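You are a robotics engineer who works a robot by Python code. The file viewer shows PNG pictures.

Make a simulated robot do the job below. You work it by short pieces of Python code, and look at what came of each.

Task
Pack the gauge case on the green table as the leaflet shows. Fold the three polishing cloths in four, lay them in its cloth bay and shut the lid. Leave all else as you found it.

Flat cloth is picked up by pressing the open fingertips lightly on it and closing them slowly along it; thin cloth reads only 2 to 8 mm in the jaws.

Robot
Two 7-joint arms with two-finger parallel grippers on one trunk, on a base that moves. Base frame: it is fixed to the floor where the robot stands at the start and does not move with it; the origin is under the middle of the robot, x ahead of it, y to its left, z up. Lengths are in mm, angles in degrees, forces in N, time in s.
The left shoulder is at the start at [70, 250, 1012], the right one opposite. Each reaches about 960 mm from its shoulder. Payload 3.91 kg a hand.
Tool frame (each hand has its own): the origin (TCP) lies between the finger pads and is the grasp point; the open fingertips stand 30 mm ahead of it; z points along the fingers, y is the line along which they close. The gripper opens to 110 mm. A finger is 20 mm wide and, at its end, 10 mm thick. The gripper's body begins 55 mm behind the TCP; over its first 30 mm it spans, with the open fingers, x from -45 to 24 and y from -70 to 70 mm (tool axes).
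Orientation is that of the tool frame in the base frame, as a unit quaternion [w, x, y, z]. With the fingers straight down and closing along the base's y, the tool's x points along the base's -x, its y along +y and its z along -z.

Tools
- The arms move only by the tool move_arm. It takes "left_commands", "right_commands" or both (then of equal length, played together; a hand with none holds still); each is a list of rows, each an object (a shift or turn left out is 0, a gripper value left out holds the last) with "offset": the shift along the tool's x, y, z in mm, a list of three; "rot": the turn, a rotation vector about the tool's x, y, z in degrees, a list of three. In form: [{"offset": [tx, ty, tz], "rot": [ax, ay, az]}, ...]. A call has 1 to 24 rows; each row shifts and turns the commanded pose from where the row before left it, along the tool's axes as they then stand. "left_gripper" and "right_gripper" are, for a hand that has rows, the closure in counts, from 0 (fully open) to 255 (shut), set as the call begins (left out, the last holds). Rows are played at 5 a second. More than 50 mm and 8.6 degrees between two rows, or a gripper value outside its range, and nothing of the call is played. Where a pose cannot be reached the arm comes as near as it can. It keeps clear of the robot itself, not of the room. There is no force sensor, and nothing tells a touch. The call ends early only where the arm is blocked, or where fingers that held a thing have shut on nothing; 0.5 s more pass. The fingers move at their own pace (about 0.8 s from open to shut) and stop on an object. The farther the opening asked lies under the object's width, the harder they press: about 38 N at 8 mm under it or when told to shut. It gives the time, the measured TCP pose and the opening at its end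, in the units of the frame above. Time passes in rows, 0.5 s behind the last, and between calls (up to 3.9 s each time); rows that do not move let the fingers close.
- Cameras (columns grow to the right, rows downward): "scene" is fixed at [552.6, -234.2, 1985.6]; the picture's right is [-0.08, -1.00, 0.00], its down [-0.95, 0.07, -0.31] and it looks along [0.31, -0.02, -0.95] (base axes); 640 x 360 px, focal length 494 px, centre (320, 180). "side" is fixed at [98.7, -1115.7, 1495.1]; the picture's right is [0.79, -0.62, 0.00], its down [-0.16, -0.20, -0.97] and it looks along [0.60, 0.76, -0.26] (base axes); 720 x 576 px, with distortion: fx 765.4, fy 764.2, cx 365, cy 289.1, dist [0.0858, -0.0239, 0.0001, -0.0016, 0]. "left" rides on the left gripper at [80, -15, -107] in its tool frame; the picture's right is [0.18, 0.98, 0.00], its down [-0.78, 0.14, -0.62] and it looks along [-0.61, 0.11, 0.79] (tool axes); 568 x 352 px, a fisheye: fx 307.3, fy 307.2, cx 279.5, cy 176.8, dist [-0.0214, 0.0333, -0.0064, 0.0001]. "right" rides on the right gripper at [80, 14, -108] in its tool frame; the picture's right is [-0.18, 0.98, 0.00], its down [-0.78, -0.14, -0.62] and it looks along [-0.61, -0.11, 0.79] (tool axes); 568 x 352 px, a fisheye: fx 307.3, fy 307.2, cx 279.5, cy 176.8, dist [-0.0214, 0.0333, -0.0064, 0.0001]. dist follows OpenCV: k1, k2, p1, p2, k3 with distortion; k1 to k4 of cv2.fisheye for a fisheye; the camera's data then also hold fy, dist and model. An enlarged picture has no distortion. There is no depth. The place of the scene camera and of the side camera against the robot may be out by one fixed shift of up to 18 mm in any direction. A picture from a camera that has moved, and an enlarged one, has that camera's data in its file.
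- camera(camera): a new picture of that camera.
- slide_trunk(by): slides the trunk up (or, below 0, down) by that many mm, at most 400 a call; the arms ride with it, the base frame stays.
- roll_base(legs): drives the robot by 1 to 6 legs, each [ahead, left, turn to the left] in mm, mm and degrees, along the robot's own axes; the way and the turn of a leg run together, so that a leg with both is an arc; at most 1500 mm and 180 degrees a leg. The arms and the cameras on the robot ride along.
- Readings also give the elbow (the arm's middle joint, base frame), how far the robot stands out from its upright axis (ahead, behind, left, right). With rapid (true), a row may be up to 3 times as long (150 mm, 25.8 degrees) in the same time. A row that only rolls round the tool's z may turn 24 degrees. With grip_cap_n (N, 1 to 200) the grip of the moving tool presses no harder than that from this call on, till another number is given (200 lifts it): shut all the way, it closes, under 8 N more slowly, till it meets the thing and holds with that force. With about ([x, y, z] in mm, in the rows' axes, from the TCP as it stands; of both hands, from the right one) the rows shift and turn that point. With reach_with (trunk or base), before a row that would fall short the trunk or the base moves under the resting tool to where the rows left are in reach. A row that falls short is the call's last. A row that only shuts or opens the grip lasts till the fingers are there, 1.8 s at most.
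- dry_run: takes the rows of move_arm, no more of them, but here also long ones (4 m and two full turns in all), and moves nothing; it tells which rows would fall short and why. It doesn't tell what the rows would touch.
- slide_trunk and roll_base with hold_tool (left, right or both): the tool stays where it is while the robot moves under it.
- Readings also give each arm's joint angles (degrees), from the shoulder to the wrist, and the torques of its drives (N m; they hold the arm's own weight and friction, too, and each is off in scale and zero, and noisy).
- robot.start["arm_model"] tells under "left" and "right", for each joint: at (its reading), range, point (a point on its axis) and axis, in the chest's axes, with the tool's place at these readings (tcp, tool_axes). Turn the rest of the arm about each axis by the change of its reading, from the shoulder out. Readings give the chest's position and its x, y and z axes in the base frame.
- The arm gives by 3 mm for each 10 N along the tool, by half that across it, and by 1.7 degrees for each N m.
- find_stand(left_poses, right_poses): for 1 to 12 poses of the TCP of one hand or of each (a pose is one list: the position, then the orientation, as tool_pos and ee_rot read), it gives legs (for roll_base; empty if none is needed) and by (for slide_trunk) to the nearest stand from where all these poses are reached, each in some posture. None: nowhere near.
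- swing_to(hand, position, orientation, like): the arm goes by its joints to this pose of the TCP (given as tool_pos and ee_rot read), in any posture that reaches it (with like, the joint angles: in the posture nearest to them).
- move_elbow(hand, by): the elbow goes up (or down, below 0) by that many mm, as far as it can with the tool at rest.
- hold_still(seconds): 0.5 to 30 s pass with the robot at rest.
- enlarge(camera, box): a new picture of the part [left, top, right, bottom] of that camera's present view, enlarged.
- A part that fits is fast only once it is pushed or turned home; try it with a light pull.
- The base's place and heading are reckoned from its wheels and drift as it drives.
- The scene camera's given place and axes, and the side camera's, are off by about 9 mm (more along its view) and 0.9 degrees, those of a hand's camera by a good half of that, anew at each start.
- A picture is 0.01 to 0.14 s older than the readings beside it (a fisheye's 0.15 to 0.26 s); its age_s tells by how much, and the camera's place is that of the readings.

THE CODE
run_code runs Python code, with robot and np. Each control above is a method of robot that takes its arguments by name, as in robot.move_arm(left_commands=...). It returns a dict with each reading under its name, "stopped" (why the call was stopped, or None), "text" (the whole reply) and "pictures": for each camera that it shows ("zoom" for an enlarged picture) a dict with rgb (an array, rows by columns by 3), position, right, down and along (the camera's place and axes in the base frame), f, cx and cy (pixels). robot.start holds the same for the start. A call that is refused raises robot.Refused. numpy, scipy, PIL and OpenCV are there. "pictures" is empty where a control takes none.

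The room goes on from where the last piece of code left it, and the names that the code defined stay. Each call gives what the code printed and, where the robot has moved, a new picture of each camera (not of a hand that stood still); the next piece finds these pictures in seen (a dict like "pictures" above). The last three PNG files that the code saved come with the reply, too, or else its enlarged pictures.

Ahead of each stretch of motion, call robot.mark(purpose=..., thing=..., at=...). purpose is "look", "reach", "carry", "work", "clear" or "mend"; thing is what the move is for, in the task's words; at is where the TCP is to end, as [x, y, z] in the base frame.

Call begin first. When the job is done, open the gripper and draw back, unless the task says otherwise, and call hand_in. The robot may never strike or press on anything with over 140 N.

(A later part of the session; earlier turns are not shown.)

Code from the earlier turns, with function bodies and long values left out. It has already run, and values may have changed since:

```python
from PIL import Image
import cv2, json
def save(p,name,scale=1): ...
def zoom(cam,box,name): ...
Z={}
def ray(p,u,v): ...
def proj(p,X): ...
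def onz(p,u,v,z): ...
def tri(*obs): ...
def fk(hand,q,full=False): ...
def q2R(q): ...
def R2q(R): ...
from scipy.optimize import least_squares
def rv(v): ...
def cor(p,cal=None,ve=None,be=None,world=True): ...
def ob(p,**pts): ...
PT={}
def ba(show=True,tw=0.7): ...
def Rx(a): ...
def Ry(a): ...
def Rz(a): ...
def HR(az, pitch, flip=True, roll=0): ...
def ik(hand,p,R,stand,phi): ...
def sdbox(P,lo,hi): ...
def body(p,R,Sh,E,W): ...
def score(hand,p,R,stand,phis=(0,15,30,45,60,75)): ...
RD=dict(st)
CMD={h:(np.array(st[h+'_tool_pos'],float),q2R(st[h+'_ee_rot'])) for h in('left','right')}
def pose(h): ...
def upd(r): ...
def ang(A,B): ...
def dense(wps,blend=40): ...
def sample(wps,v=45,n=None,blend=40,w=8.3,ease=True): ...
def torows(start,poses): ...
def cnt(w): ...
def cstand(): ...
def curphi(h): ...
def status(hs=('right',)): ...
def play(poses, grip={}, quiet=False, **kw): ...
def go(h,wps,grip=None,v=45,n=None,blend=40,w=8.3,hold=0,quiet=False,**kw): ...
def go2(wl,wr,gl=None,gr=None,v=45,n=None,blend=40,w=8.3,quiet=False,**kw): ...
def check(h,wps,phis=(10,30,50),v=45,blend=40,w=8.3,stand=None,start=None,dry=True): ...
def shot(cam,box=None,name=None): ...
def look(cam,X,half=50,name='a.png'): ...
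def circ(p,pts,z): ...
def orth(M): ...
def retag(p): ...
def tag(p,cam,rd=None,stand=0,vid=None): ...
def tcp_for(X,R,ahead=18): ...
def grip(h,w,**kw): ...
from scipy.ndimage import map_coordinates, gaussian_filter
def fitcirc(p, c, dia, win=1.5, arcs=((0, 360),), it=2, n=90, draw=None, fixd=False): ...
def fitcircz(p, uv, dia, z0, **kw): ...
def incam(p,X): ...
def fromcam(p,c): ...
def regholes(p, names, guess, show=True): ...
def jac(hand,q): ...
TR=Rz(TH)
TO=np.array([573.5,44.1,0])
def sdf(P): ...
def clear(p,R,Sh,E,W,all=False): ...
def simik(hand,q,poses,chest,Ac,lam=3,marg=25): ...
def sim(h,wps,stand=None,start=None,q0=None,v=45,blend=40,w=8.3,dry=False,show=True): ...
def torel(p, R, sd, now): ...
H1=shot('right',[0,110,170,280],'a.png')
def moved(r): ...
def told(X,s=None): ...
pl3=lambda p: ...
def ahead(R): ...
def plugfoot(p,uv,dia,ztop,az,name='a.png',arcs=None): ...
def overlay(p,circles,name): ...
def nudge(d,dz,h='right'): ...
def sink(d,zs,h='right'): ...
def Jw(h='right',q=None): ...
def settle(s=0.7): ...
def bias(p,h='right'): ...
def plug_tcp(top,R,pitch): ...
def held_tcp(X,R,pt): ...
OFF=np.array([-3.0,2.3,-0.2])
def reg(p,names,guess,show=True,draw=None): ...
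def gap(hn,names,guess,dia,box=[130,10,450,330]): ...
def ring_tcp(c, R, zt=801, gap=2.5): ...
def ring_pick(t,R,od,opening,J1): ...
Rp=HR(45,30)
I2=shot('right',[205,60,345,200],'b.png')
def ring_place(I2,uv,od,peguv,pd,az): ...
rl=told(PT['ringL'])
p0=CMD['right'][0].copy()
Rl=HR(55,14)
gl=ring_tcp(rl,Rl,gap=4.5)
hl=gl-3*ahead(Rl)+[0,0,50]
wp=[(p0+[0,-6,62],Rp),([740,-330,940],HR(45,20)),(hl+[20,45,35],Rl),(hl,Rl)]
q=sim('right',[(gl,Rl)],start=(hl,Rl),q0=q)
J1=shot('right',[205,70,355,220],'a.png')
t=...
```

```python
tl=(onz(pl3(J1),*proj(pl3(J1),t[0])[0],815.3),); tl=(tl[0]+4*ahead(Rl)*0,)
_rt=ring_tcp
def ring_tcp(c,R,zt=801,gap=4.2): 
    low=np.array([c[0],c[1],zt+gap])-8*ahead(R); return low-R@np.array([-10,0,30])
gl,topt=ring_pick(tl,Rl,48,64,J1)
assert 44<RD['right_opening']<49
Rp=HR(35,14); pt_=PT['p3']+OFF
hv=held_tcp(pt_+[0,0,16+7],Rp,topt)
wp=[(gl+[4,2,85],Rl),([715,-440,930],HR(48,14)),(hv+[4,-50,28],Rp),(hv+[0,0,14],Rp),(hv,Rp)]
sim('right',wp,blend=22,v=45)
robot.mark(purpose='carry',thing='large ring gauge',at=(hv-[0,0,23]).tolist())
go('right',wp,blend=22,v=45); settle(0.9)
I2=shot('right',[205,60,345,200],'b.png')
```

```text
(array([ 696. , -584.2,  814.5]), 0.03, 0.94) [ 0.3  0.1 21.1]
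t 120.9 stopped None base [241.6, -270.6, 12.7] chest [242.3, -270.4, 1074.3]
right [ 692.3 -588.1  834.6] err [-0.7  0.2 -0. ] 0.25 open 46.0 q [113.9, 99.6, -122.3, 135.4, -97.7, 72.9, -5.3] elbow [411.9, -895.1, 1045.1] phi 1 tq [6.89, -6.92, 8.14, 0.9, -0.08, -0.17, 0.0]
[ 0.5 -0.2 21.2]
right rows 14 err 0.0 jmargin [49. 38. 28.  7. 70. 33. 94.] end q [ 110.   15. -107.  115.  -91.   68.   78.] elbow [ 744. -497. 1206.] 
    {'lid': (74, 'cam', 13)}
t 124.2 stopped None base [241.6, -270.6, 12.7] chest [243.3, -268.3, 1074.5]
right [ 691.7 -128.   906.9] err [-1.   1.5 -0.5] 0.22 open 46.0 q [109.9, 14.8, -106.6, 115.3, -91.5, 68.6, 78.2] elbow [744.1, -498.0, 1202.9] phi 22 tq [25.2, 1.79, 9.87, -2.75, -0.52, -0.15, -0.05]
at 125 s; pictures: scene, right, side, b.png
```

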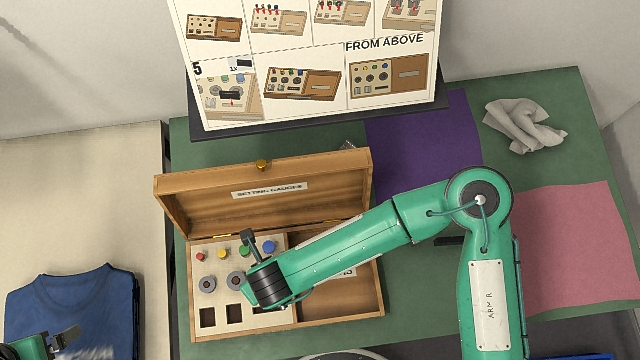

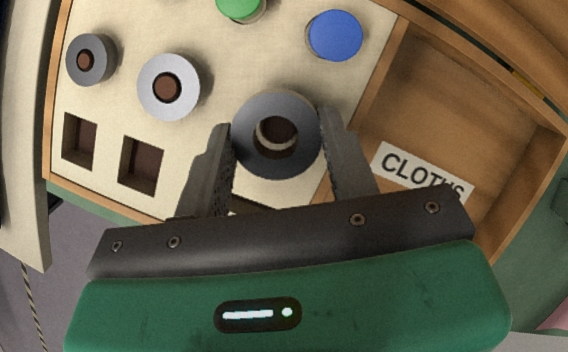

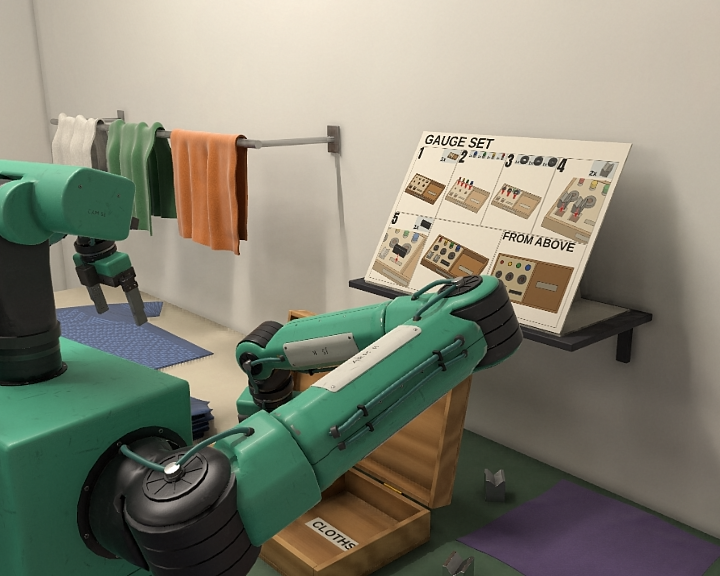

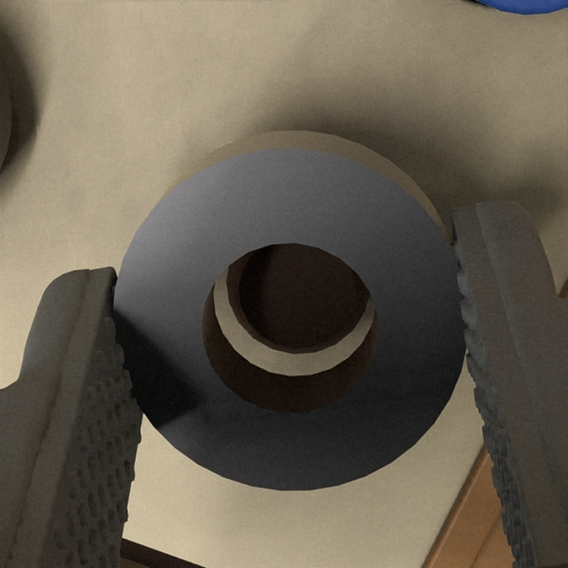

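```python
PK1=shot('right',[50,95,185,230],'b.png')
ring_place(I2,(291,320),48,[(227,283),(298,354),(248,334),(348,333),(367,295)],22.5,35)
```

```text
(array([ 699.09, -124.14,  892.39]), 0.14, 0.82) [ 4.43  0.35 16.56]
peg (array([ 695.58, -125.58,  861.2 ]), np.float64(21.89), 0.03)
[ -3.51  -1.44 -31.19] 28.188987645903126
t 126.5 stopped None base [241.7, -270.6, 12.7] chest [243.2, -268.1, 1074.6]
right [ 689.9 -128.5  882.5] err [0.58 2.38 3.11] 0.48 open 46.0 q [107.8, 14.3, -108.4, 115.8, -95.2, 67.3, 80.2] elbow [748.1, -494.0, 1188.8] phi 22 tq [21.14, 1.55, 6.8, 0.24, 0.61, -0.09, -0.06]
(array([ 697.58, -124.63,  868.68]), 0.13, 0.72) [ 4.89  0.16 16.09]
at 127 s; pictures: scene, right, side, b.png, a.png
```

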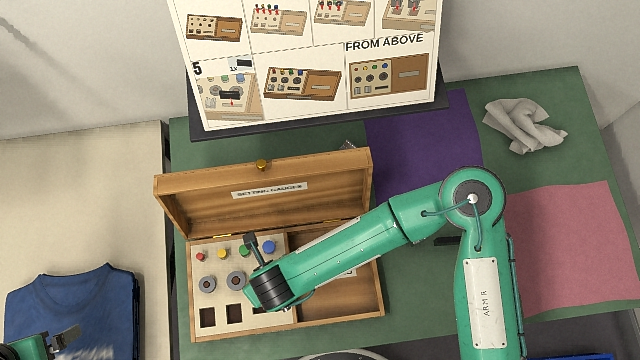

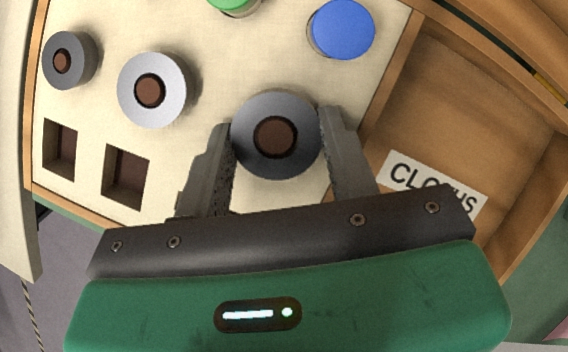

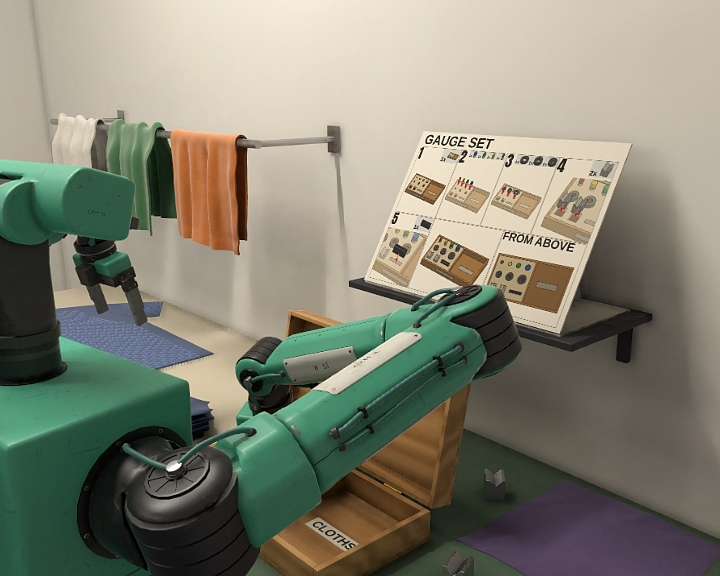

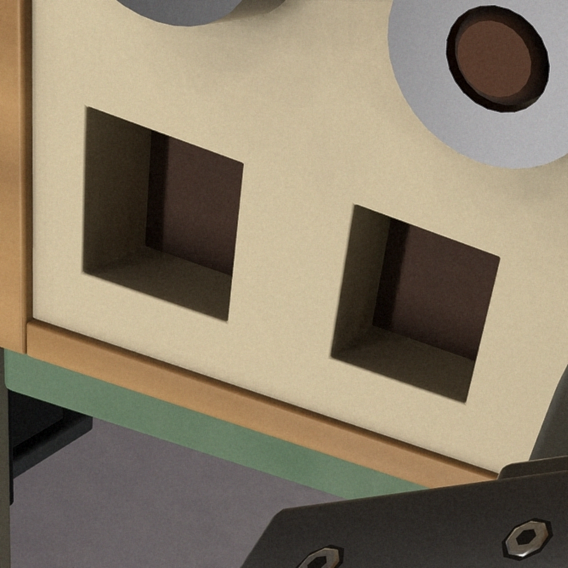

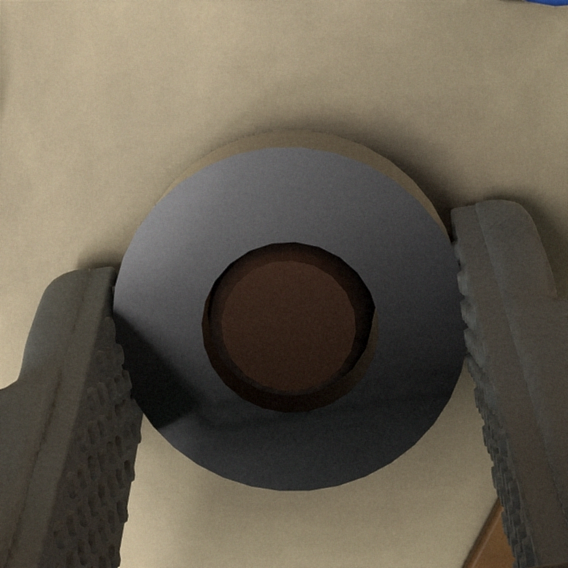

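```python
robot.mark(purpose='clear',thing='large ring gauge',at=(CMD['right'][0]+[0,0,60]).tolist())
play({'right':[(CMD['right'][0]+[1.5,1,4],Rp)]},{'right':58})
C={k:cor(p) for k,p in Z.items()}
V2c=np.array([told(onz(C['d1'],u,v,841)) for u,v in[(267,183),(336,186),(343,229),(272,226)]]); print(V2c); v2=V2c.mean(0)
g=(V2c[0]-V2c[3])+(V2c[1]-V2c[2]); az2=np.degrees(np.arctan2(g[1],g[0])); print(v2,az2)
def blk_tcp(c,R,zlow,back=8): return np.array([c[0],c[1],zlow])-back*ahead(R)-R@np.array([-10,0,30])
p0=CMD['right'][0].copy()
for pt in(25,30,35,40,45):
    Rv=HR(az2,pt); gv=blk_tcp(v2,Rv,801+24.5); hvv=gv-10*ahead(Rv)+[0,0,32]
    wp=[(p0+[0,-6,62],Rp),([765,-345,945],HR(32,25)),([850,-500,910],HR(35,pt)),([965,-440,893],Rv),(hvv,Rv)]
    print(pt); q=sim('right',wp,blend=30,v=45); q=sim('right',[(gv,Rv)],start=(hvv,Rv),q0=q)
    Rk=HR(3.6,pt); pk=blk_tcp([622,-46],Rk,853)
    q=sim('right',[(gv+[0,0,25],Rv),([965,-440,893],Rv),([850,-500,920],HR(35,pt)),([765,-345,945],HR(25,pt)),(pk+[0,-20,60],Rk),(pk,Rk)],start=(gv,Rv),q0=q,blend=25)
```

```text
t 127.2 stopped None base [241.6, -270.7, 12.7] chest [243.2, -268.3, 1074.4]
right [ 689.8 -128.6  882.7] err [-1.   1.3 -0.7] 0.25 open 58.0 q [107.7, 14.4, -108.2, 115.6, -94.5, 67.3, 79.7] elbow [747.8, -494.0, 1188.1] phi 22 tq [24.63, 1.42, 9.47, -2.28, -0.29, 0.01, -0.03]
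[[ 991.7 -306.2  841. ]
 [1014.5 -328.   841. ]
 [ 987.1 -356.4  841. ]
 [ 964.3 -334.7  841. ]]
[ 989.4 -331.3  841. ] 46.05778025866468
25
right rows 16 err 0.0 jmargin [54. 38. 30. 13. 63. 45. 94.] end q [ 105.   45. -114.   93.  -86.   52.   14.] elbow [ 706. -697. 1144.] 
    {'lid': (-3, 'grip', 15), 'shelf': (10, 'wrist', 15), 'leaflet': (28, 'wrist', 15), 'knob': (85, 'cam', 2), 'case': (89, 'grip', 14)}
right rows 1 err 0.0 jmargin [ 68.  66.  32.  53.  77.  66. 158.] end q [ 102.   43. -115.   91.  -87.   49.   14.] elbow [ 715. -685. 1131.] 
    {'lid': (-5, 'wrist', 0), 'shelf': (39, 'wrist', 0), 'leaflet': (55, 'wrist', 0), 'case': (76, 'grip', 0), 'table': (89, 'grip', 0)}
right rows 19 err 0.0 jmargin [53. 15. 30. 11. 61. 32. 44.] end q [ 109.   -8. -105.  110.  -99.   82.  128.] elbow [ 715. -341. 1196.] 
    {'lid': (0, 'grip', 0), 'shelf': (13, 'wrist', 1), 'leaflet': (31, 'wrist', 1), 'case': (72, 'grip', 18)}
30
right rows 16 err 0.0 jmargin [54. 38. 30. 12. 62. 45. 94.] end q [ 105.   47. -115.   96.  -89.   47.   16.] elbow [ 698. -711. 1141.] 
    {'lid': (-1, 'grip', 15), 'shelf': (24, 'wrist', 14), 'leaflet': (42, 'wrist', 14), 'case': (83, 'grip', 14), 'knob': (85, 'cam', 2)}
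right rows 1 err 0.0 jmargin [ 68.  69.  31.  50.  73.  71. 156.] end q [ 102.   46. -116.   94.  -91.   44.   16.] elbow [ 707. -699. 1128.] 
    {'lid': (-4, 'grip', 0), 'shelf': (50, 'wrist', 0), 'leaflet': (67, 'wrist', 0), 'case': (70, 'grip', 0), 'table': (83, 'grip', 0)}
right rows 19 err 0.0 jmargin [54. 14. 30.  8. 54. 27. 41.] end q [ 107.   -9. -105.  111. -104.   87.  131.] elbow [ 715. -332. 1184.] 
    {'lid': (5, 'grip', 0), 'shelf': (26, 'wrist', 1), 'leaflet': (44, 'wrist', 1), 'case': (69, 'grip', 18), 'beige': (87, 'grip', 18)}
35
right rows 16 err 0.0 jmargin [54. 38. 30. 12. 58. 45. 94.] end q [ 105.   50. -116.   98.  -93.   41.   18.] elbow [ 690. -723. 1138.] 
    {'lid': (-3, 'grip', 15), 'shelf': (38, 'wrist', 15), 'leaflet': (53, 'cam', 13), 'case': (76, 'grip', 14), 'knob': (85, 'cam', 2)}
right rows 1 err 0.0 jmargin [ 68.  71.  31.  48.  69.  77. 153.] end q [ 102.   48. -116.   96.  -95.   38.   19.] elbow [ 700. -711. 1125.] 
    {'lid': (0, 'grip', 0), 'shelf': (63, 'wrist', 0), 'case': (64, 'grip', 0), 'table': (76, 'grip', 0), 'leaflet': (81, 'wrist', 0)}
right rows 19 err 0.0 jmargin [55. 12. 29.  6. 47. 23. 38.] end q [ 107.  -11. -106.  112. -108.   90.  134.] elbow [ 710. -321. 1183.] 
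    {'lid': (4, 'grip', 0), 'shelf': (40, 'wrist', 1), 'leaflet': (54, 'cam', 2), 'case': (67, 'grip', 18), 'beige': (84, 'grip', 18)}
40
right rows 16 err 0.0 jmargin [54. 38. 29. 12. 55. 45. 94.] end q [ 105.   52. -117.  101.  -98.   35.   21.] elbow [ 683. -735. 1134.] 
    {'lid': (-4, 'grip', 15), 'shelf': (46, 'cam', 12), 'leaflet': (58, 'cam', 13), 'case': (69, 'grip', 15), 'knob': (85, 'cam', 2)}
right rows 1 err 0.0 jmargin [ 69.  73.  30.  46.  64.  83. 149.] end q [ 101.   50. -117.   98. -100.   32.   23.] elbow [ 693. -723. 1121.] 
    {'lid': (5, 'grip', 0), 'case': (59, 'grip', 0), 'table': (69, 'grip', 0), 'shelf': (78, 'wrist', 0), 'leaflet': (87, 'cam', 0)}
right rows 19 err 0.0 jmargin [56.  9. 29.  4. 39. 22. 34.] end q [ 109.  -14. -108.  113. -109.   91.  138.] elbow [ 696. -304. 1198.] 
    {'lid': (3, 'grip', 0), 'shelf': (45, 'cam', 3), 'leaflet': (58, 'cam', 2), 'case': (65, 'grip', 18), 'beige': (82, 'grip', 18)}
45
right rows 16 err 0.0 jmargin [54. 38. 28. 11. 50. 45. 94.] end q [ 104.   53. -117.  103. -104.   30.   26.] elbow [ 675. -745. 1128.] 
    {'lid': (-4, 'grip', 15), 'shelf': (48, 'cam', 12), 'case': (62, 'grip', 15), 'leaflet': (63, 'cam', 13), 'knob': (85, 'cam', 2)}
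right rows 1 err 0.0 jmargin [ 69.  74.  29.  44.  56.  88. 144.] end q [ 101.   51. -118.  100. -108.   27.   28.] elbow [ 687. -733. 1115.] 
    {'lid': (9, 'grip', 0), 'case': (50, 'grip', 0), 'table': (62, 'grip', 0), 'shelf': (89, 'cam', 0)}
right rows 19 err 0.0 jmargin [54.  6. 27.  2. 31. 20. 30.] end q [ 112.  -17. -110.  114. -110.   91.  142.] elbow [ 679. -287. 1212.] 
    {'lid': (3, 'grip', 0), 'shelf': (48, 'cam', 2), 'case': (61, 'grip', 0), 'leaflet': (62, 'cam', 2), 'beige': (80, 'grip', 18), 'table': (84, 'grip', 0)}
at 127 s; pictures: scene, right, side
```

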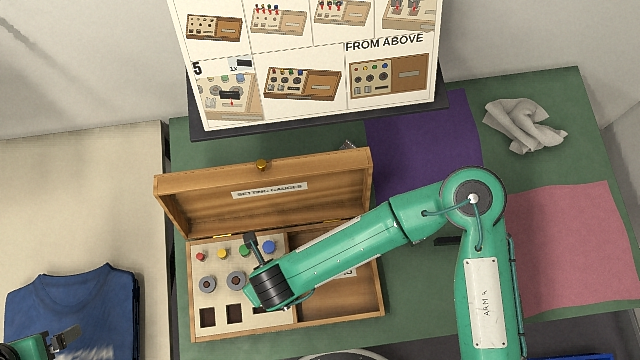

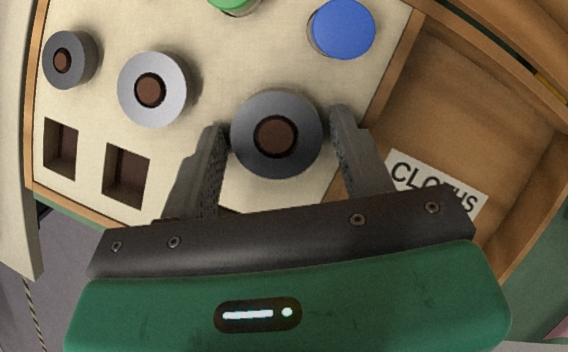

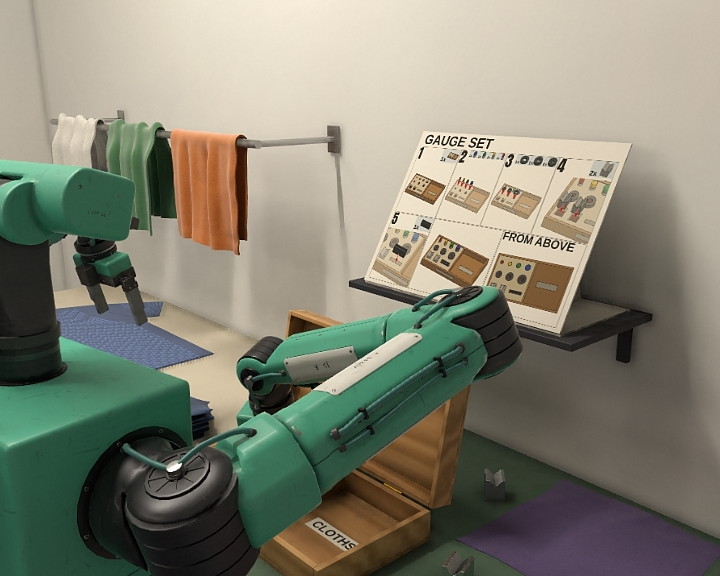

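```python
for pt in(20,25,30):
    Rv=HR(az2+90,pt); gv=blk_tcp(v2,Rv,801+24.5); hvv=gv-12*ahead(Rv)+[0,0,30]
    wp=[(p0+[0,-6,62],Rp),([755,-345,945],HR(50,20)),([840,-510,905],HR(75,pt+3)),([1000,-470,888],HR(az2+70,pt+3)),(hvv,Rv)]
    print(pt); q=sim('right',wp,blend=30,v=45); q=sim('right',[(gv,Rv)],start=(hvv,Rv),q0=q)
    Rk=HR(93.6,pt); pk=blk_tcp([622,-46],Rk,853)
    q=sim('right',[(gv+[0,0,22],Rv),([1000,-470,880],HR(az2+70,pt)),([860,-520,915],HR(100,pt)),([735,-400,945],HR(95,pt)),(pk+[0,-25,55],Rk),(pk,Rk)],start=(gv,Rv),q0=q,blend=25)
```

```text
20
right rows 19 err 0.0 jmargin [56. 38. 36. 15. 73. 29. 72.] end q [  96.   31. -105.   58.  -59.   86. -100.] elbow [ 751. -603. 1108.] 
    {'leaflet': (-22, 'wrist', 18), 'shelf': (-15, 'fore', 18), 'lid': (32, 'cam', 7), 'wall': (56, 'grip', 18), 'knob': (87, 'cam', 2)}
right rows 1 err 0.0 jmargin [ 76.  54.  41.  58. 104.  32.  73.] end q [  94.   31. -106.   60.  -60.   83.  -99.] elbow [ 751. -604. 1095.] 
    {'leaflet': (9, 'wrist', 0), 'shelf': (10, 'fore', 0), 'lid': (41, 'cam', 0), 'wall': (65, 'grip', 0)}
right rows 21 err 0.0 jmargin [57. 31. 37. 15. 76. 31. 75.] end q [ 107.    8. -107.  113.  -88.   52.   24.] elbow [ 749. -448. 1184.] 
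    {'leaflet': (-9, 'wrist', 0), 'shelf': (-6, 'fore', 0), 'lid': (37, 'cam', 0), 'plugs': (63, 'grip', 20), 'wall': (65, 'grip', 0), 'case': (70, 'grip', 20)}
25
right rows 19 err 0.0 jmargin [56. 38. 37. 15. 73. 27. 69.] end q [  95.   30. -104.   54.  -55.   88. -103.] elbow [ 752. -599. 1101.] 
    {'leaflet': (-20, 'wrist', 18), 'shelf': (-8, 'fore', 17), 'lid': (35, 'cam', 7), 'wall': (49, 'wrist', 18), 'knob': (87, 'cam', 2)}
right rows 1 err 0.0 jmargin [ 77.  54.  42.  54. 108.  30.  70.] end q [  93.   31. -105.   56.  -56.   85. -102.] elbow [ 753. -600. 1088.] 
    {'leaflet': (11, 'wrist', 0), 'shelf': (15, 'fore', 0), 'lid': (50, 'cam', 0), 'wall': (57, 'wrist', 0), 'table': (89, 'grip', 0)}
right rows 21 err 0.0 jmargin [58. 33. 38. 14. 71. 29. 72.] end q [ 106.   10. -108.  116.  -93.   47.   27.] elbow [ 751. -465. 1180.] 
    {'leaflet': (-7, 'wrist', 0), 'shelf': (0, 'fore', 0), 'lid': (46, 'cam', 0), 'wall': (60, 'grip', 0), 'plugs': (60, 'grip', 20), 'case': (64, 'grip', 20)}
30
right rows 19 err 0.0 jmargin [56. 38. 37. 15. 73. 24. 66.] end q [  94.   29. -104.   50.  -51.   91. -106.] elbow [ 754. -593. 1094.] 
    {'leaflet': (-17, 'wrist', 18), 'shelf': (-3, 'fore', 18), 'lid': (38, 'cam', 7), 'wall': (38, 'wrist', 18), 'knob': (87, 'cam', 2)}
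right rows 1 err 0.0 jmargin [ 78.  53.  42.  50. 113.  28.  67.] end q [  92.   30. -105.   52.  -51.   87. -105.] elbow [ 754. -595. 1081.] 
    {'leaflet': (14, 'wrist', 0), 'shelf': (19, 'fore', 0), 'wall': (46, 'wrist', 0), 'lid': (60, 'cam', 0), 'table': (83, 'grip', 0)}
right rows 21 err 0.0 jmargin [59. 36. 38. 13. 66. 27. 69.] end q [ 105.   13. -109.  118.  -98.   42.   29.] elbow [ 754. -481. 1174.] 
    {'leaflet': (-3, 'wrist', 0), 'shelf': (7, 'fore', 0), 'wall': (49, 'wrist', 0), 'lid': (56, 'cam', 0), 'plugs': (56, 'grip', 20), 'case': (58, 'grip', 20)}
at 127 s; pictures: none, as the robot has not moved
```

```python
p=cor(H1); a,b=PT['V1b'],PT['V1c']; n=np.cross(b-a,[0,0,1]); n/=np.linalg.norm(n)
for uv in[(168,321),(146,309),(130,352),(229,322),(240,283)]:
    o,d=ray(p,*uv); X=o+d*((a-o)@n)/(d@n); print(uv,round((X-a)@(b-a)/np.linalg.norm(b-a),1),round(X[2],1))
_sdf=sdf
def sdf(P):
    out=_sdf(P); out['leaflet']=np.maximum(out['leaflet'],1132-P[:,2]); return out
pt=32
Rv=HR(az2+90,pt); gv=blk_tcp(v2,Rv,801+23.5,4); hvv=gv-36*ahead(Rv)+[0,0,16]
wp=[(p0+[0,-6,62],Rp),([755,-345,945],HR(50,20)),([835,-520,905],HR(75,pt)),([1010,-500,872],HR(az2+62,pt+2)),(hvv-35*ahead(Rv)+[-8,0,0],HR(az2+82,pt)),(hvv,Rv)]
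q=sim('right',wp,blend=30,v=45,dry=True); q=sim('right',[(gv,Rv)],start=(hvv,Rv),q0=q); print(hvv,gv)
```

```text
(168, 321) 15.9 830.5
(146, 309) 4.9 840.7
(130, 352) 25.6 842.8
(229, 322) 31.1 800.9
(240, 283) 8.2 801.2
right rows 19 err 0.0 jmargin [56. 38. 37. 15. 73. 22. 61.] end q [  92.   27. -106.   42.  -48.   93. -111.] elbow [ 758. -578. 1082.] 
    {'shelf': (9, 'fore', 18), 'wall': (17, 'wrist', 17), 'leaflet': (28, 'fore', 18), 'lid': (41, 'cam', 7), 'knob': (87, 'cam', 2)}
    dry: every row is in reach
right rows 1 err 0.0 jmargin [ 78.  52.  41.  49. 116.  27.  66.] end q [  92.   29. -106.   51.  -48.   88. -106.] elbow [ 755. -593. 1081.] 
    {'shelf': (21, 'fore', 0), 'leaflet': (40, 'fore', 0), 'wall': (44, 'wrist', 0), 'lid': (61, 'cam', 0), 'table': (79, 'grip', 0)}
[1023.5 -364.2  871.2] [ 997.6 -339.3  855.2]
at 127 s; pictures: scene, side
```

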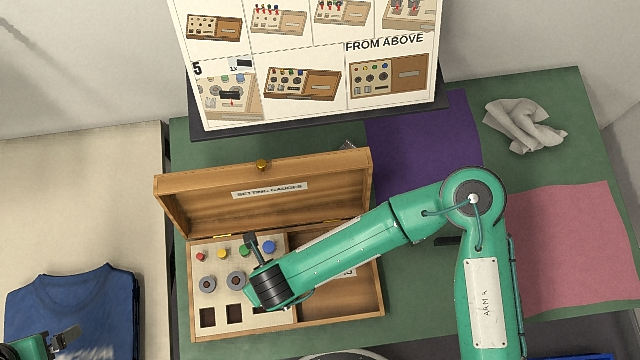

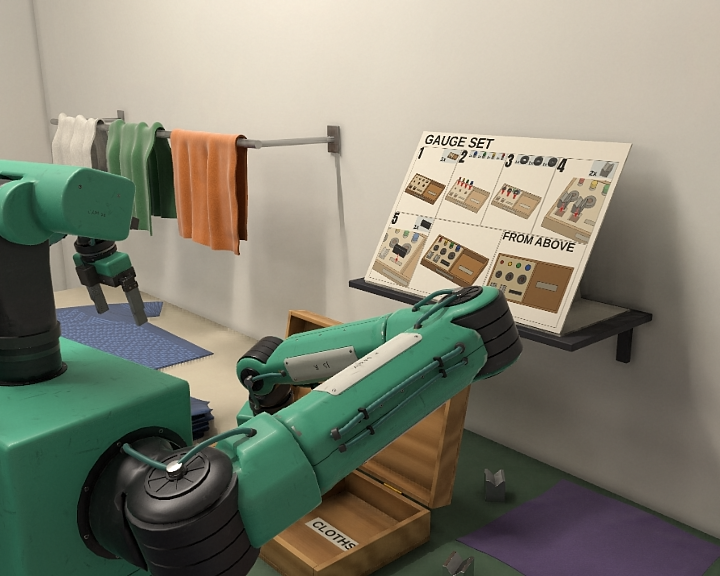

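```python
hvv=gv-34*ahead(Rv)+[0,0,8]
wp=[(p0+[0,-6,62],Rp),([755,-345,945],HR(50,20)),([835,-520,903],HR(75,pt)),([1000,-500,868],HR(az2+62,pt+2)),(hvv+[2,-40,0],HR(az2+82,pt)),(hvv,Rv)]
q=sim('right',wp,blend=28,v=45)
robot.mark(purpose='reach',thing='V-block behind the lid',at=gv.tolist())
go('right',wp,blend=28,v=45); settle()
J1=shot('right',[205,10,355,160],'a.png'); look('side',[960,-450,1080],70,'b.png')
```

```text
right rows 19 err 0.0 jmargin [56. 38. 37. 15. 73. 22. 61.] end q [  91.   27. -105.   42.  -48.   93. -111.] elbow [ 758. -578. 1078.] 
    {'shelf': (16, 'fore', 18), 'wall': (21, 'wrist', 18), 'leaflet': (34, 'fore', 18), 'lid': (40, 'cam', 7), 'knob': (87, 'cam', 2), 'table': (87, 'grip', 16)}
t 131.6 stopped None base [241.6, -270.6, 12.7] chest [243.8, -269.3, 1074.6]
right [1021.4 -361.9  862.7] err [-0.7  0.9 -0.5] 0.17 open 58.0 q [91.0, 27.9, -103.5, 43.1, -49.6, 92.5, -110.2] elbow [756.1, -584.2, 1076.0] phi 13 tq [33.96, 0.94, 6.63, -0.79, 0.44, 0.11, 0.04]
at 132 s; pictures: scene, right, side, a.png, b.png
```

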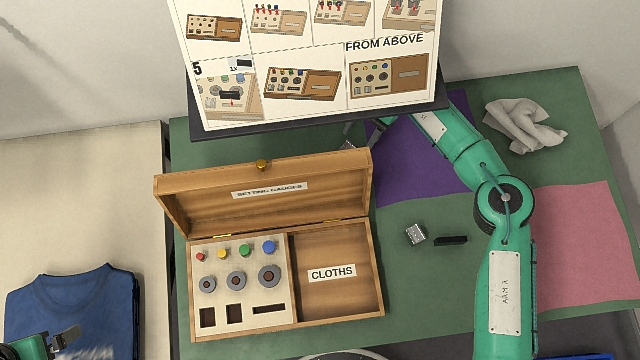

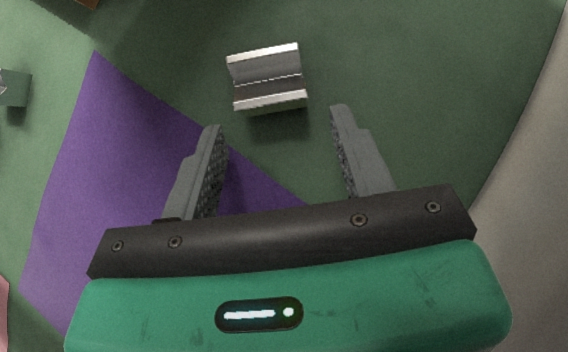

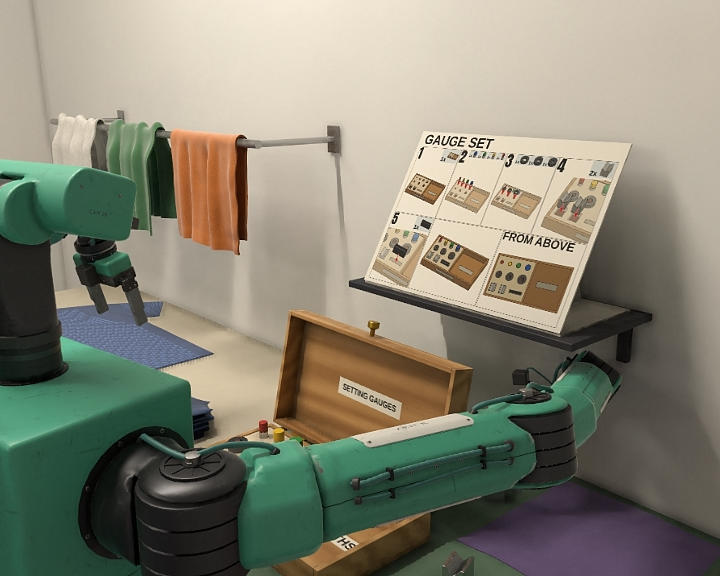

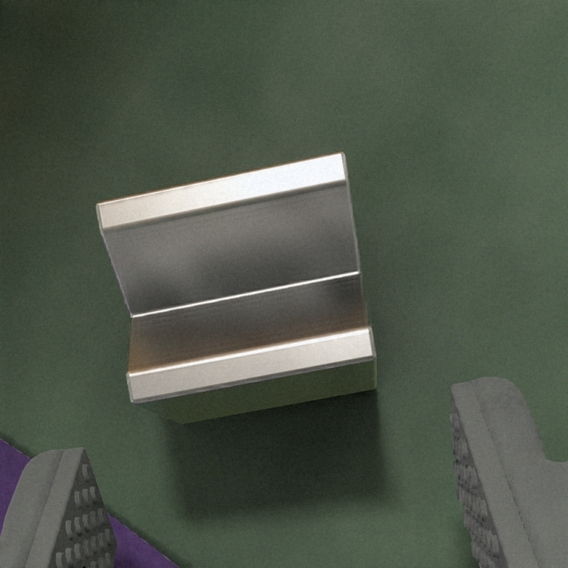

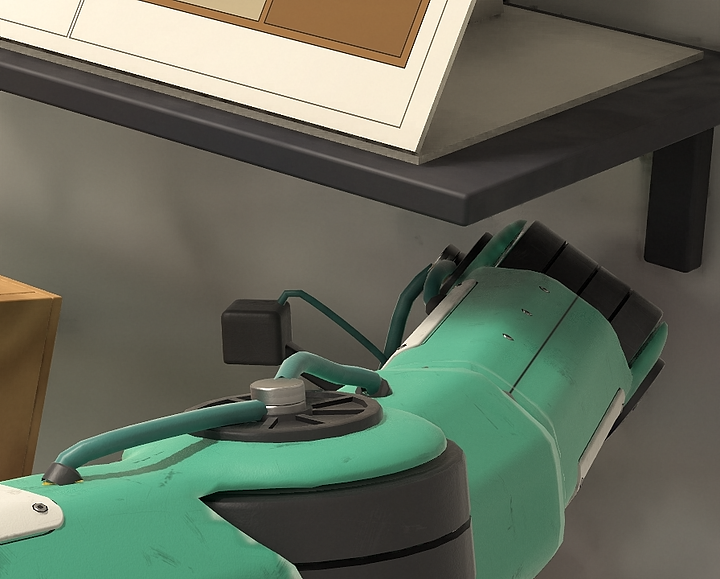

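```python
p=cor(Z['d7']); nrm=TR[:,0]
for a_ in(545,563):
    for uv in[(568,194),(592,199),(601,197)]:
        o,d=ray(p,*uv); X=o+d*(a_-(o-TO)@nrm)/(d@nrm); print(a_,uv,X,(X-TO)@TR)
def edgepts(p,img,X0,nv,win):
    t=np.linspace(-win,win,41); uv=proj(p,X0+np.outer(t,nv)); H,W=img.shape[:2]
    if uv.min()<2 or uv[:,0].max()>W-3 or uv[:,1].max()>H-3: return None
    s=np.stack([map_coordinates(img[...,j],[uv[:,1],uv[:,0]],order=1) for j in range(3)],1); g=np.linalg.norm(np.gradient(s,axis=0),axis=1); g=np.convolve(g,np.ones(3)/3,'same')
    i=int(np.argmax(g[2:-2]))+2; w=np.clip(g[max(i-5,0):i+6]-0.6*g[i],0,None); return X0+nv*(t[max(i-5,0):i+6]@w)/w.sum()
def fitrect(p,c,az,L,W,spans=None,win=1.0,it=2,fix=False,draw=None):
    # L along az (u), W across (v). spans: edge -> list of (from,to) in fractions -1..1 along that edge
    img=gaussian_filter(p['rgb'].astype(float),(0.8,0.8,0)); x=np.array([c[0],c[1],az,L,W],float); z=c[2]
    spans=spans or {e:[(-.9,.9)] for e in('+u','-u','+v','-v')}
    for k in range(it):
        u=Rz(x[2])[:,0]; v=Rz(x[2])[:,1]; c3=np.array([x[0],x[1],z]); E=[]
        for e,sp in spans.items():
            sg=1 if e[0]=='+' else -1; nv,tv,hn,ht=(u,v,x[3]/2,x[4]/2) if e[1]=='u' else (v,u,x[4]/2,x[3]/2)
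            for a,b in sp:
                for t in np.linspace(a,b,max(4,int((b-a)*ht/0.8))):
                    X=edgepts(p,img,c3+sg*nv*hn+tv*t*ht,sg*nv,win)
                    if X is not None: E.append((e,X))
        def f(y):
            Rr=Rz(y[2]); L_,W_=(L,W) if fix else y[3:5]
            return np.r_[[(1 if e[0]=='+' else -1)*((X[:2]-y[:2])@Rr[:2,0 if e[1]=='u' else 1])-(L_ if e[1]=='u' else W_)/2 for e,X in E],(y[3]-L)*1e-3,(y[4]-W)*1e-3]
        s=least_squares(f,x,loss='cauchy',f_scale=0.15); x=s.x; win=max(win*0.7,0.6)
    if draw is not None:
        for e,X in E: a,b=proj(p,X)[0]; cv2.circle(draw,(int(round(a)),int(round(b))),1,(255,0,0),-1)
    return np.array([x[0],x[1],z]),round(x[2],2),round(x[3],2),round(x[4],2),round(float(np.median(np.abs(s.fun))),2)
def rect4(p,uvs,z):
    X=np.array([onz(p,u,v,z) for u,v in uvs]); g=(X[1]-X[0])+(X[2]-X[3]); w=(X[3]-X[0])+(X[2]-X[1])
    return X.mean(0),np.degrees(np.arctan2(g[1],g[0])),np.linalg.norm(g)/2,np.linalg.norm(w)/2
VSP={'+v':[(-.85,.85)],'-v':[(-.85,.85)],'+u':[(-.92,-.76),(.76,.92)],'-u':[(-.92,-.76),(.76,.92)]}
with np.printoptions(precision=2):
    p=pl3(J1); r4=rect4(p,[(96,205),(345,152),(376,356),(132,403)],841); print(r4)
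    im=p['rgb'].copy(); fr=fitrect(p,*r4,spans=VSP,draw=im); print(fr); Image.fromarray(im).save('a.png')
    for uv,uv2 in(((376,356),(377,389)),((132,403),(183,423))):
        X=onz(p,*uv,841); o,d=ray(p,*uv2); tt=((X[:2]-o[:2])@d[:2])/(d[:2]@d[:2]); print(X,o+tt*d)
    print(np.degrees(np.arctan2(J1['tR'][1,0],J1['tR'][0,0])),bias(J1))
```

```text
545 (568, 194) [1150.1 -441.5 1043.1] [ 545.  -520.8 1043.1]
545 (592, 199) [1151.2 -459.2 1044.5] [ 545.  -538.6 1044.5]
545 (601, 197) [1151.6 -465.5 1047.7] [ 545.  -544.9 1047.7]
563 (568, 194) [1167.5 -430.4 1035.7] [ 563.  -510.8 1035.7]
563 (592, 199) [1168.6 -448.4 1037.2] [ 563.  -528.9 1037.2]
563 (601, 197) [1169.  -454.8 1040.4] [ 563.  -535.3 1040.4]
(array([ 988.33, -331.49,  841.  ]), np.float64(46.75265737475249), np.float64(39.78131176569138), np.float64(31.1588666550308))
(array([ 987.82, -331.6 ,  841.  ]), np.float64(46.42), np.float64(39.37), np.float64(30.9), 0.01)
[1013.19 -327.75  841.  ] [1013.43 -327.58  794.52]
[ 986.02 -356.72  841.  ] [ 985.98 -356.56  797.55]
135.7247641506568 [-0.09  0.06  0.49]
at 132 s; pictures: a.png
```

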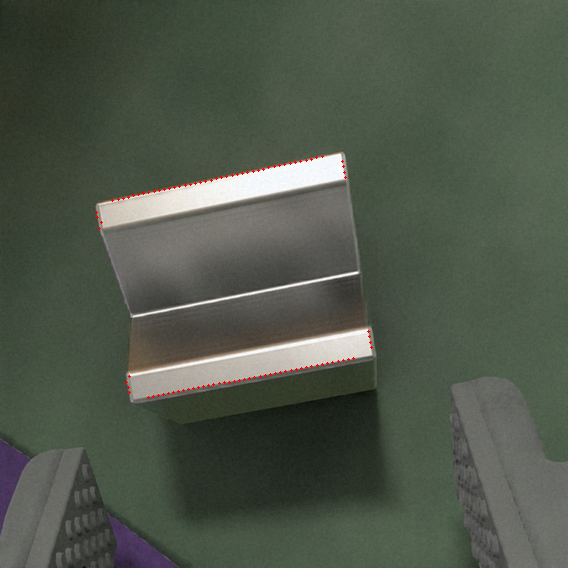

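```python
_sdf2=sdf
def sdf(P):
    out=_sdf2(P); out['bracket']=sdbox((P-TO)@TR,[541,-542,1036],[570,-516,1120]); return out
Rv=HR(136.6,32); gv=blk_tcp(fr[0],Rv,799.8+24.2,4)-bias(J1)
go('right',[(gv,Rv)],v=14,quiet=True); settle(0.5)
J2=shot('right',[205,65,355,215],'a.png')
p=pl3(J2); f2=fitrect(p,fr[0],46.4,39.4,30.9,spans=VSP,win=2.0,it=3); tt=J2['tR'].T@(f2[0]-J2['tp']); print(f2,tt)
if abs(tt[1])<3: grip('right',0); J3=shot('right',[205,65,355,215],'b.png')
```

```text
(array([ 988.2, -331.9,  841. ]), np.float64(46.38), np.float64(39.36), np.float64(31.73), 0.01) [ 1.3  0.4 17. ]
t 134.9 stopped None base [241.6, -270.6, 12.7] chest [243.6, -269.1, 1074.6]
right [ 995.  -338.   854.1] err [-1.2  1.5 -0.1] 0.25 open 39.7 q [91.0, 29.9, -103.2, 52.0, -50.3, 88.5, -105.6] elbow [752.1, -596.9, 1076.0] phi 12 tq [31.24, 0.77, 6.51, -1.18, 0.14, 0.18, 0.0]
at 135 s; pictures: scene, right, side, a.png, b.png
```

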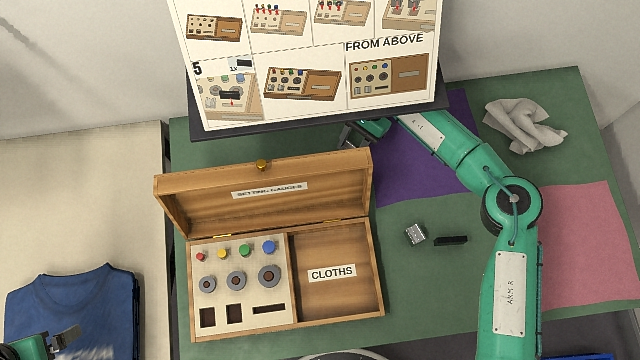

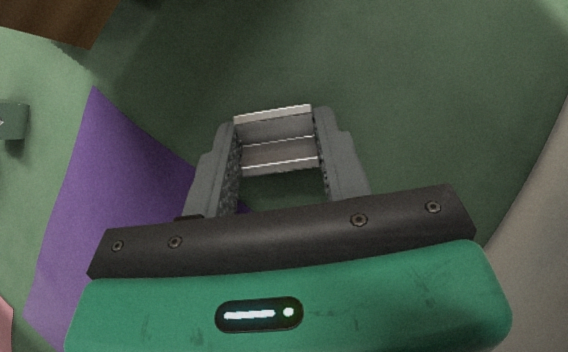

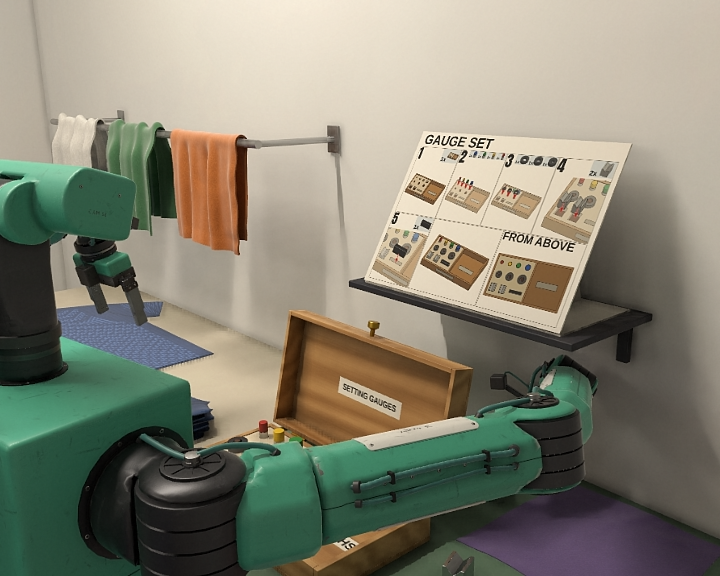

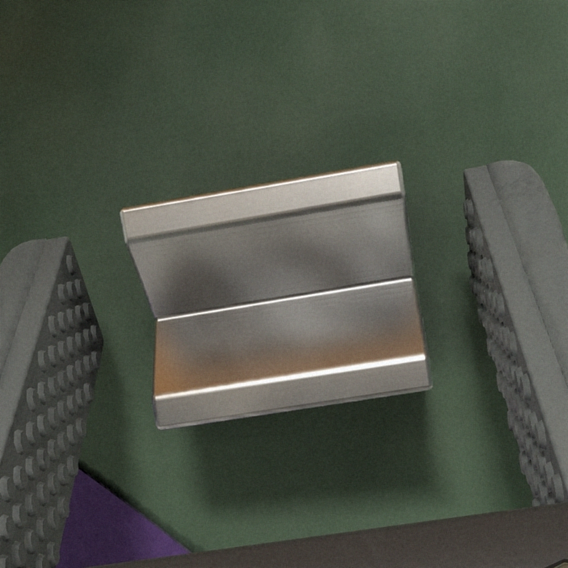

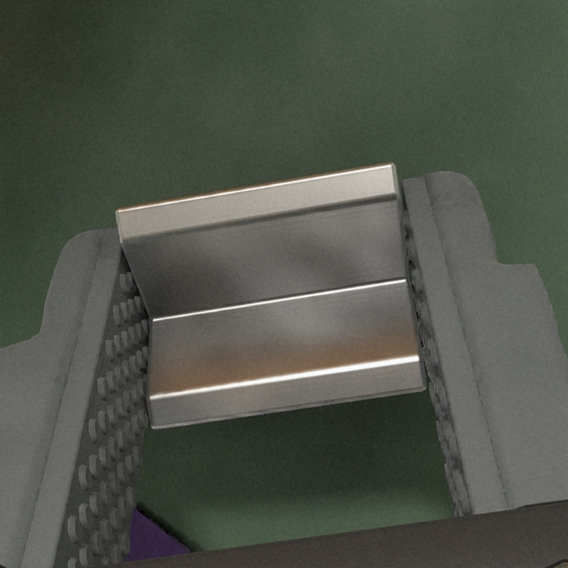

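```python
def corners(c,az,L,W): return np.array([c+Rz(az)@np.array([a*L/2,b*W/2,0]) for a,b in((1,1),(1,-1),(-1,-1),(-1,1))])
with np.printoptions(precision=2):
    p=pl3(J3); r4=rect4(p,[(115,210),(395,163),(427,389),(153,430)],841); print(r4)
    f3=fitrect(p,*r4,spans=VSP,win=0.6); print(f3)
    zt=p['position'][2]+(841-p['position'][2])*40/r4[2]; r4=rect4(p,[(115,210),(395,163),(427,389),(153,430)],zt); print(r4)
    topt=J3['tR'].T@(r4[0]-J3['tp']); print(topt,np.degrees(np.arctan2(J3['tR'][1,0],J3['tR'][0,0]))-90)
    pk=pl3(PK1); PKM={}
    for n,uvs in(('v1',[(82,272),(85,105),(245,163),(228,323)]),('v2',[(331,356),(356,204),(501,257),(467,404)])):
        r=rect4(pk,uvs,848.2); f=fitrect(pk,*r); print(n,f,np.mean([PT[n+k] for k in('BL','BR','FL','FR')],0)+OFF); PKM[n]=f
Rk=HR(93.6,32); k1=PKM['v1'][0]
hv=held_tcp(k1+[0,0,41.5+14]-32*ahead(Rk),Rk,topt)
wp=[(gv+[0,0,14],Rv),([985,-440,870],HR(122,32)),([930,-545,885],HR(108,32)),([800,-520,930],HR(98,32)),([690,-330,940],Rk),(hv+[6,-40,22],Rk),(hv,Rk)]
q=sim('right',wp,blend=22,v=44,dry=True)
```

```text
(array([ 987.73, -332.25,  841.  ]), np.float64(46.69044965822352), np.float64(39.802533534264946), np.float64(31.655141640664276))
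(array([ 987.64, -332.35,  841.  ]), np.float64(46.48), np.float64(39.93), np.float64(31.7), 0.01)
(array([ 987.66, -332.3 ,  840.24]), np.float64(46.690449658223535), np.float64(39.999999999999986), np.float64(31.812187647214184))
[ 0.81 -0.14 17.88] 46.556933783977314
v1 (array([619.6 ,  11.37, 848.2 ]), np.float64(3.63), np.float64(41.23), np.float64(33.45), 0.03) [619.1   11.66 848.23]
v2 (array([623.11, -46.25, 848.2 ]), np.float64(3.56), np.float64(41.27), np.float64(33.41), 0.03) [622.81 -46.07 848.24]
right rows 22 err 0.0 jmargin [62. 34. 41. 10. 69. 27. 68.] end q [ 105.   11. -103.  115.  -95.   45.   27.] elbow [ 754. -468. 1173.] 
    {'shelf': (17, 'fore', 0), 'bracket': (30, 'wrist', 0), 'leaflet': (32, 'fore', 0), 'wall': (51, 'wrist', 0), 'lid': (55, 'cam', 0), 'plugs': (76, 'grip', 21), 'case': (89, 'grip', 21)}
    dry: every row is in reach
at 135 s; pictures: scene, side
```

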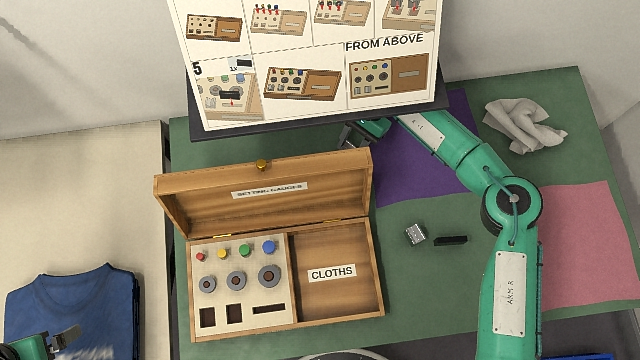

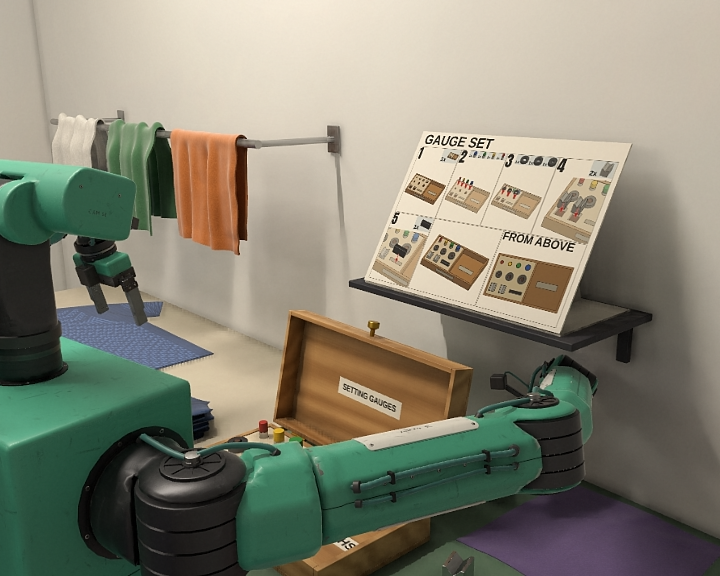

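```python
robot.mark(purpose='carry',thing='V-block',at=held_tcp(k1+[0,0,21.5],Rk,topt).tolist())
go('right',wp,blend=22,v=44); settle(0.9)
I2=shot('right',[195,35,365,205],'a.png'); I1=shot('right',[190,10,500,320],'b.png')
I3=shot('left',[410,110,510,210],'c.png')
```

```text
t 139.9 stopped None base [241.6, -270.6, 12.7] chest [243.3, -268.1, 1074.1]
right [621.5 -30.6 916.7] err [-1.6  1.1 -0.9] 0.18 open 39.7 q [106.3, 10.6, -104.1, 114.9, -95.1, 44.3, 28.4] elbow [748.9, -467.1, 1180.9] phi 20 tq [26.81, 2.55, 11.2, -3.05, -0.35, -0.73, -0.05]
at 141 s; pictures: scene, right, side, a.png, b.png, c.png
```

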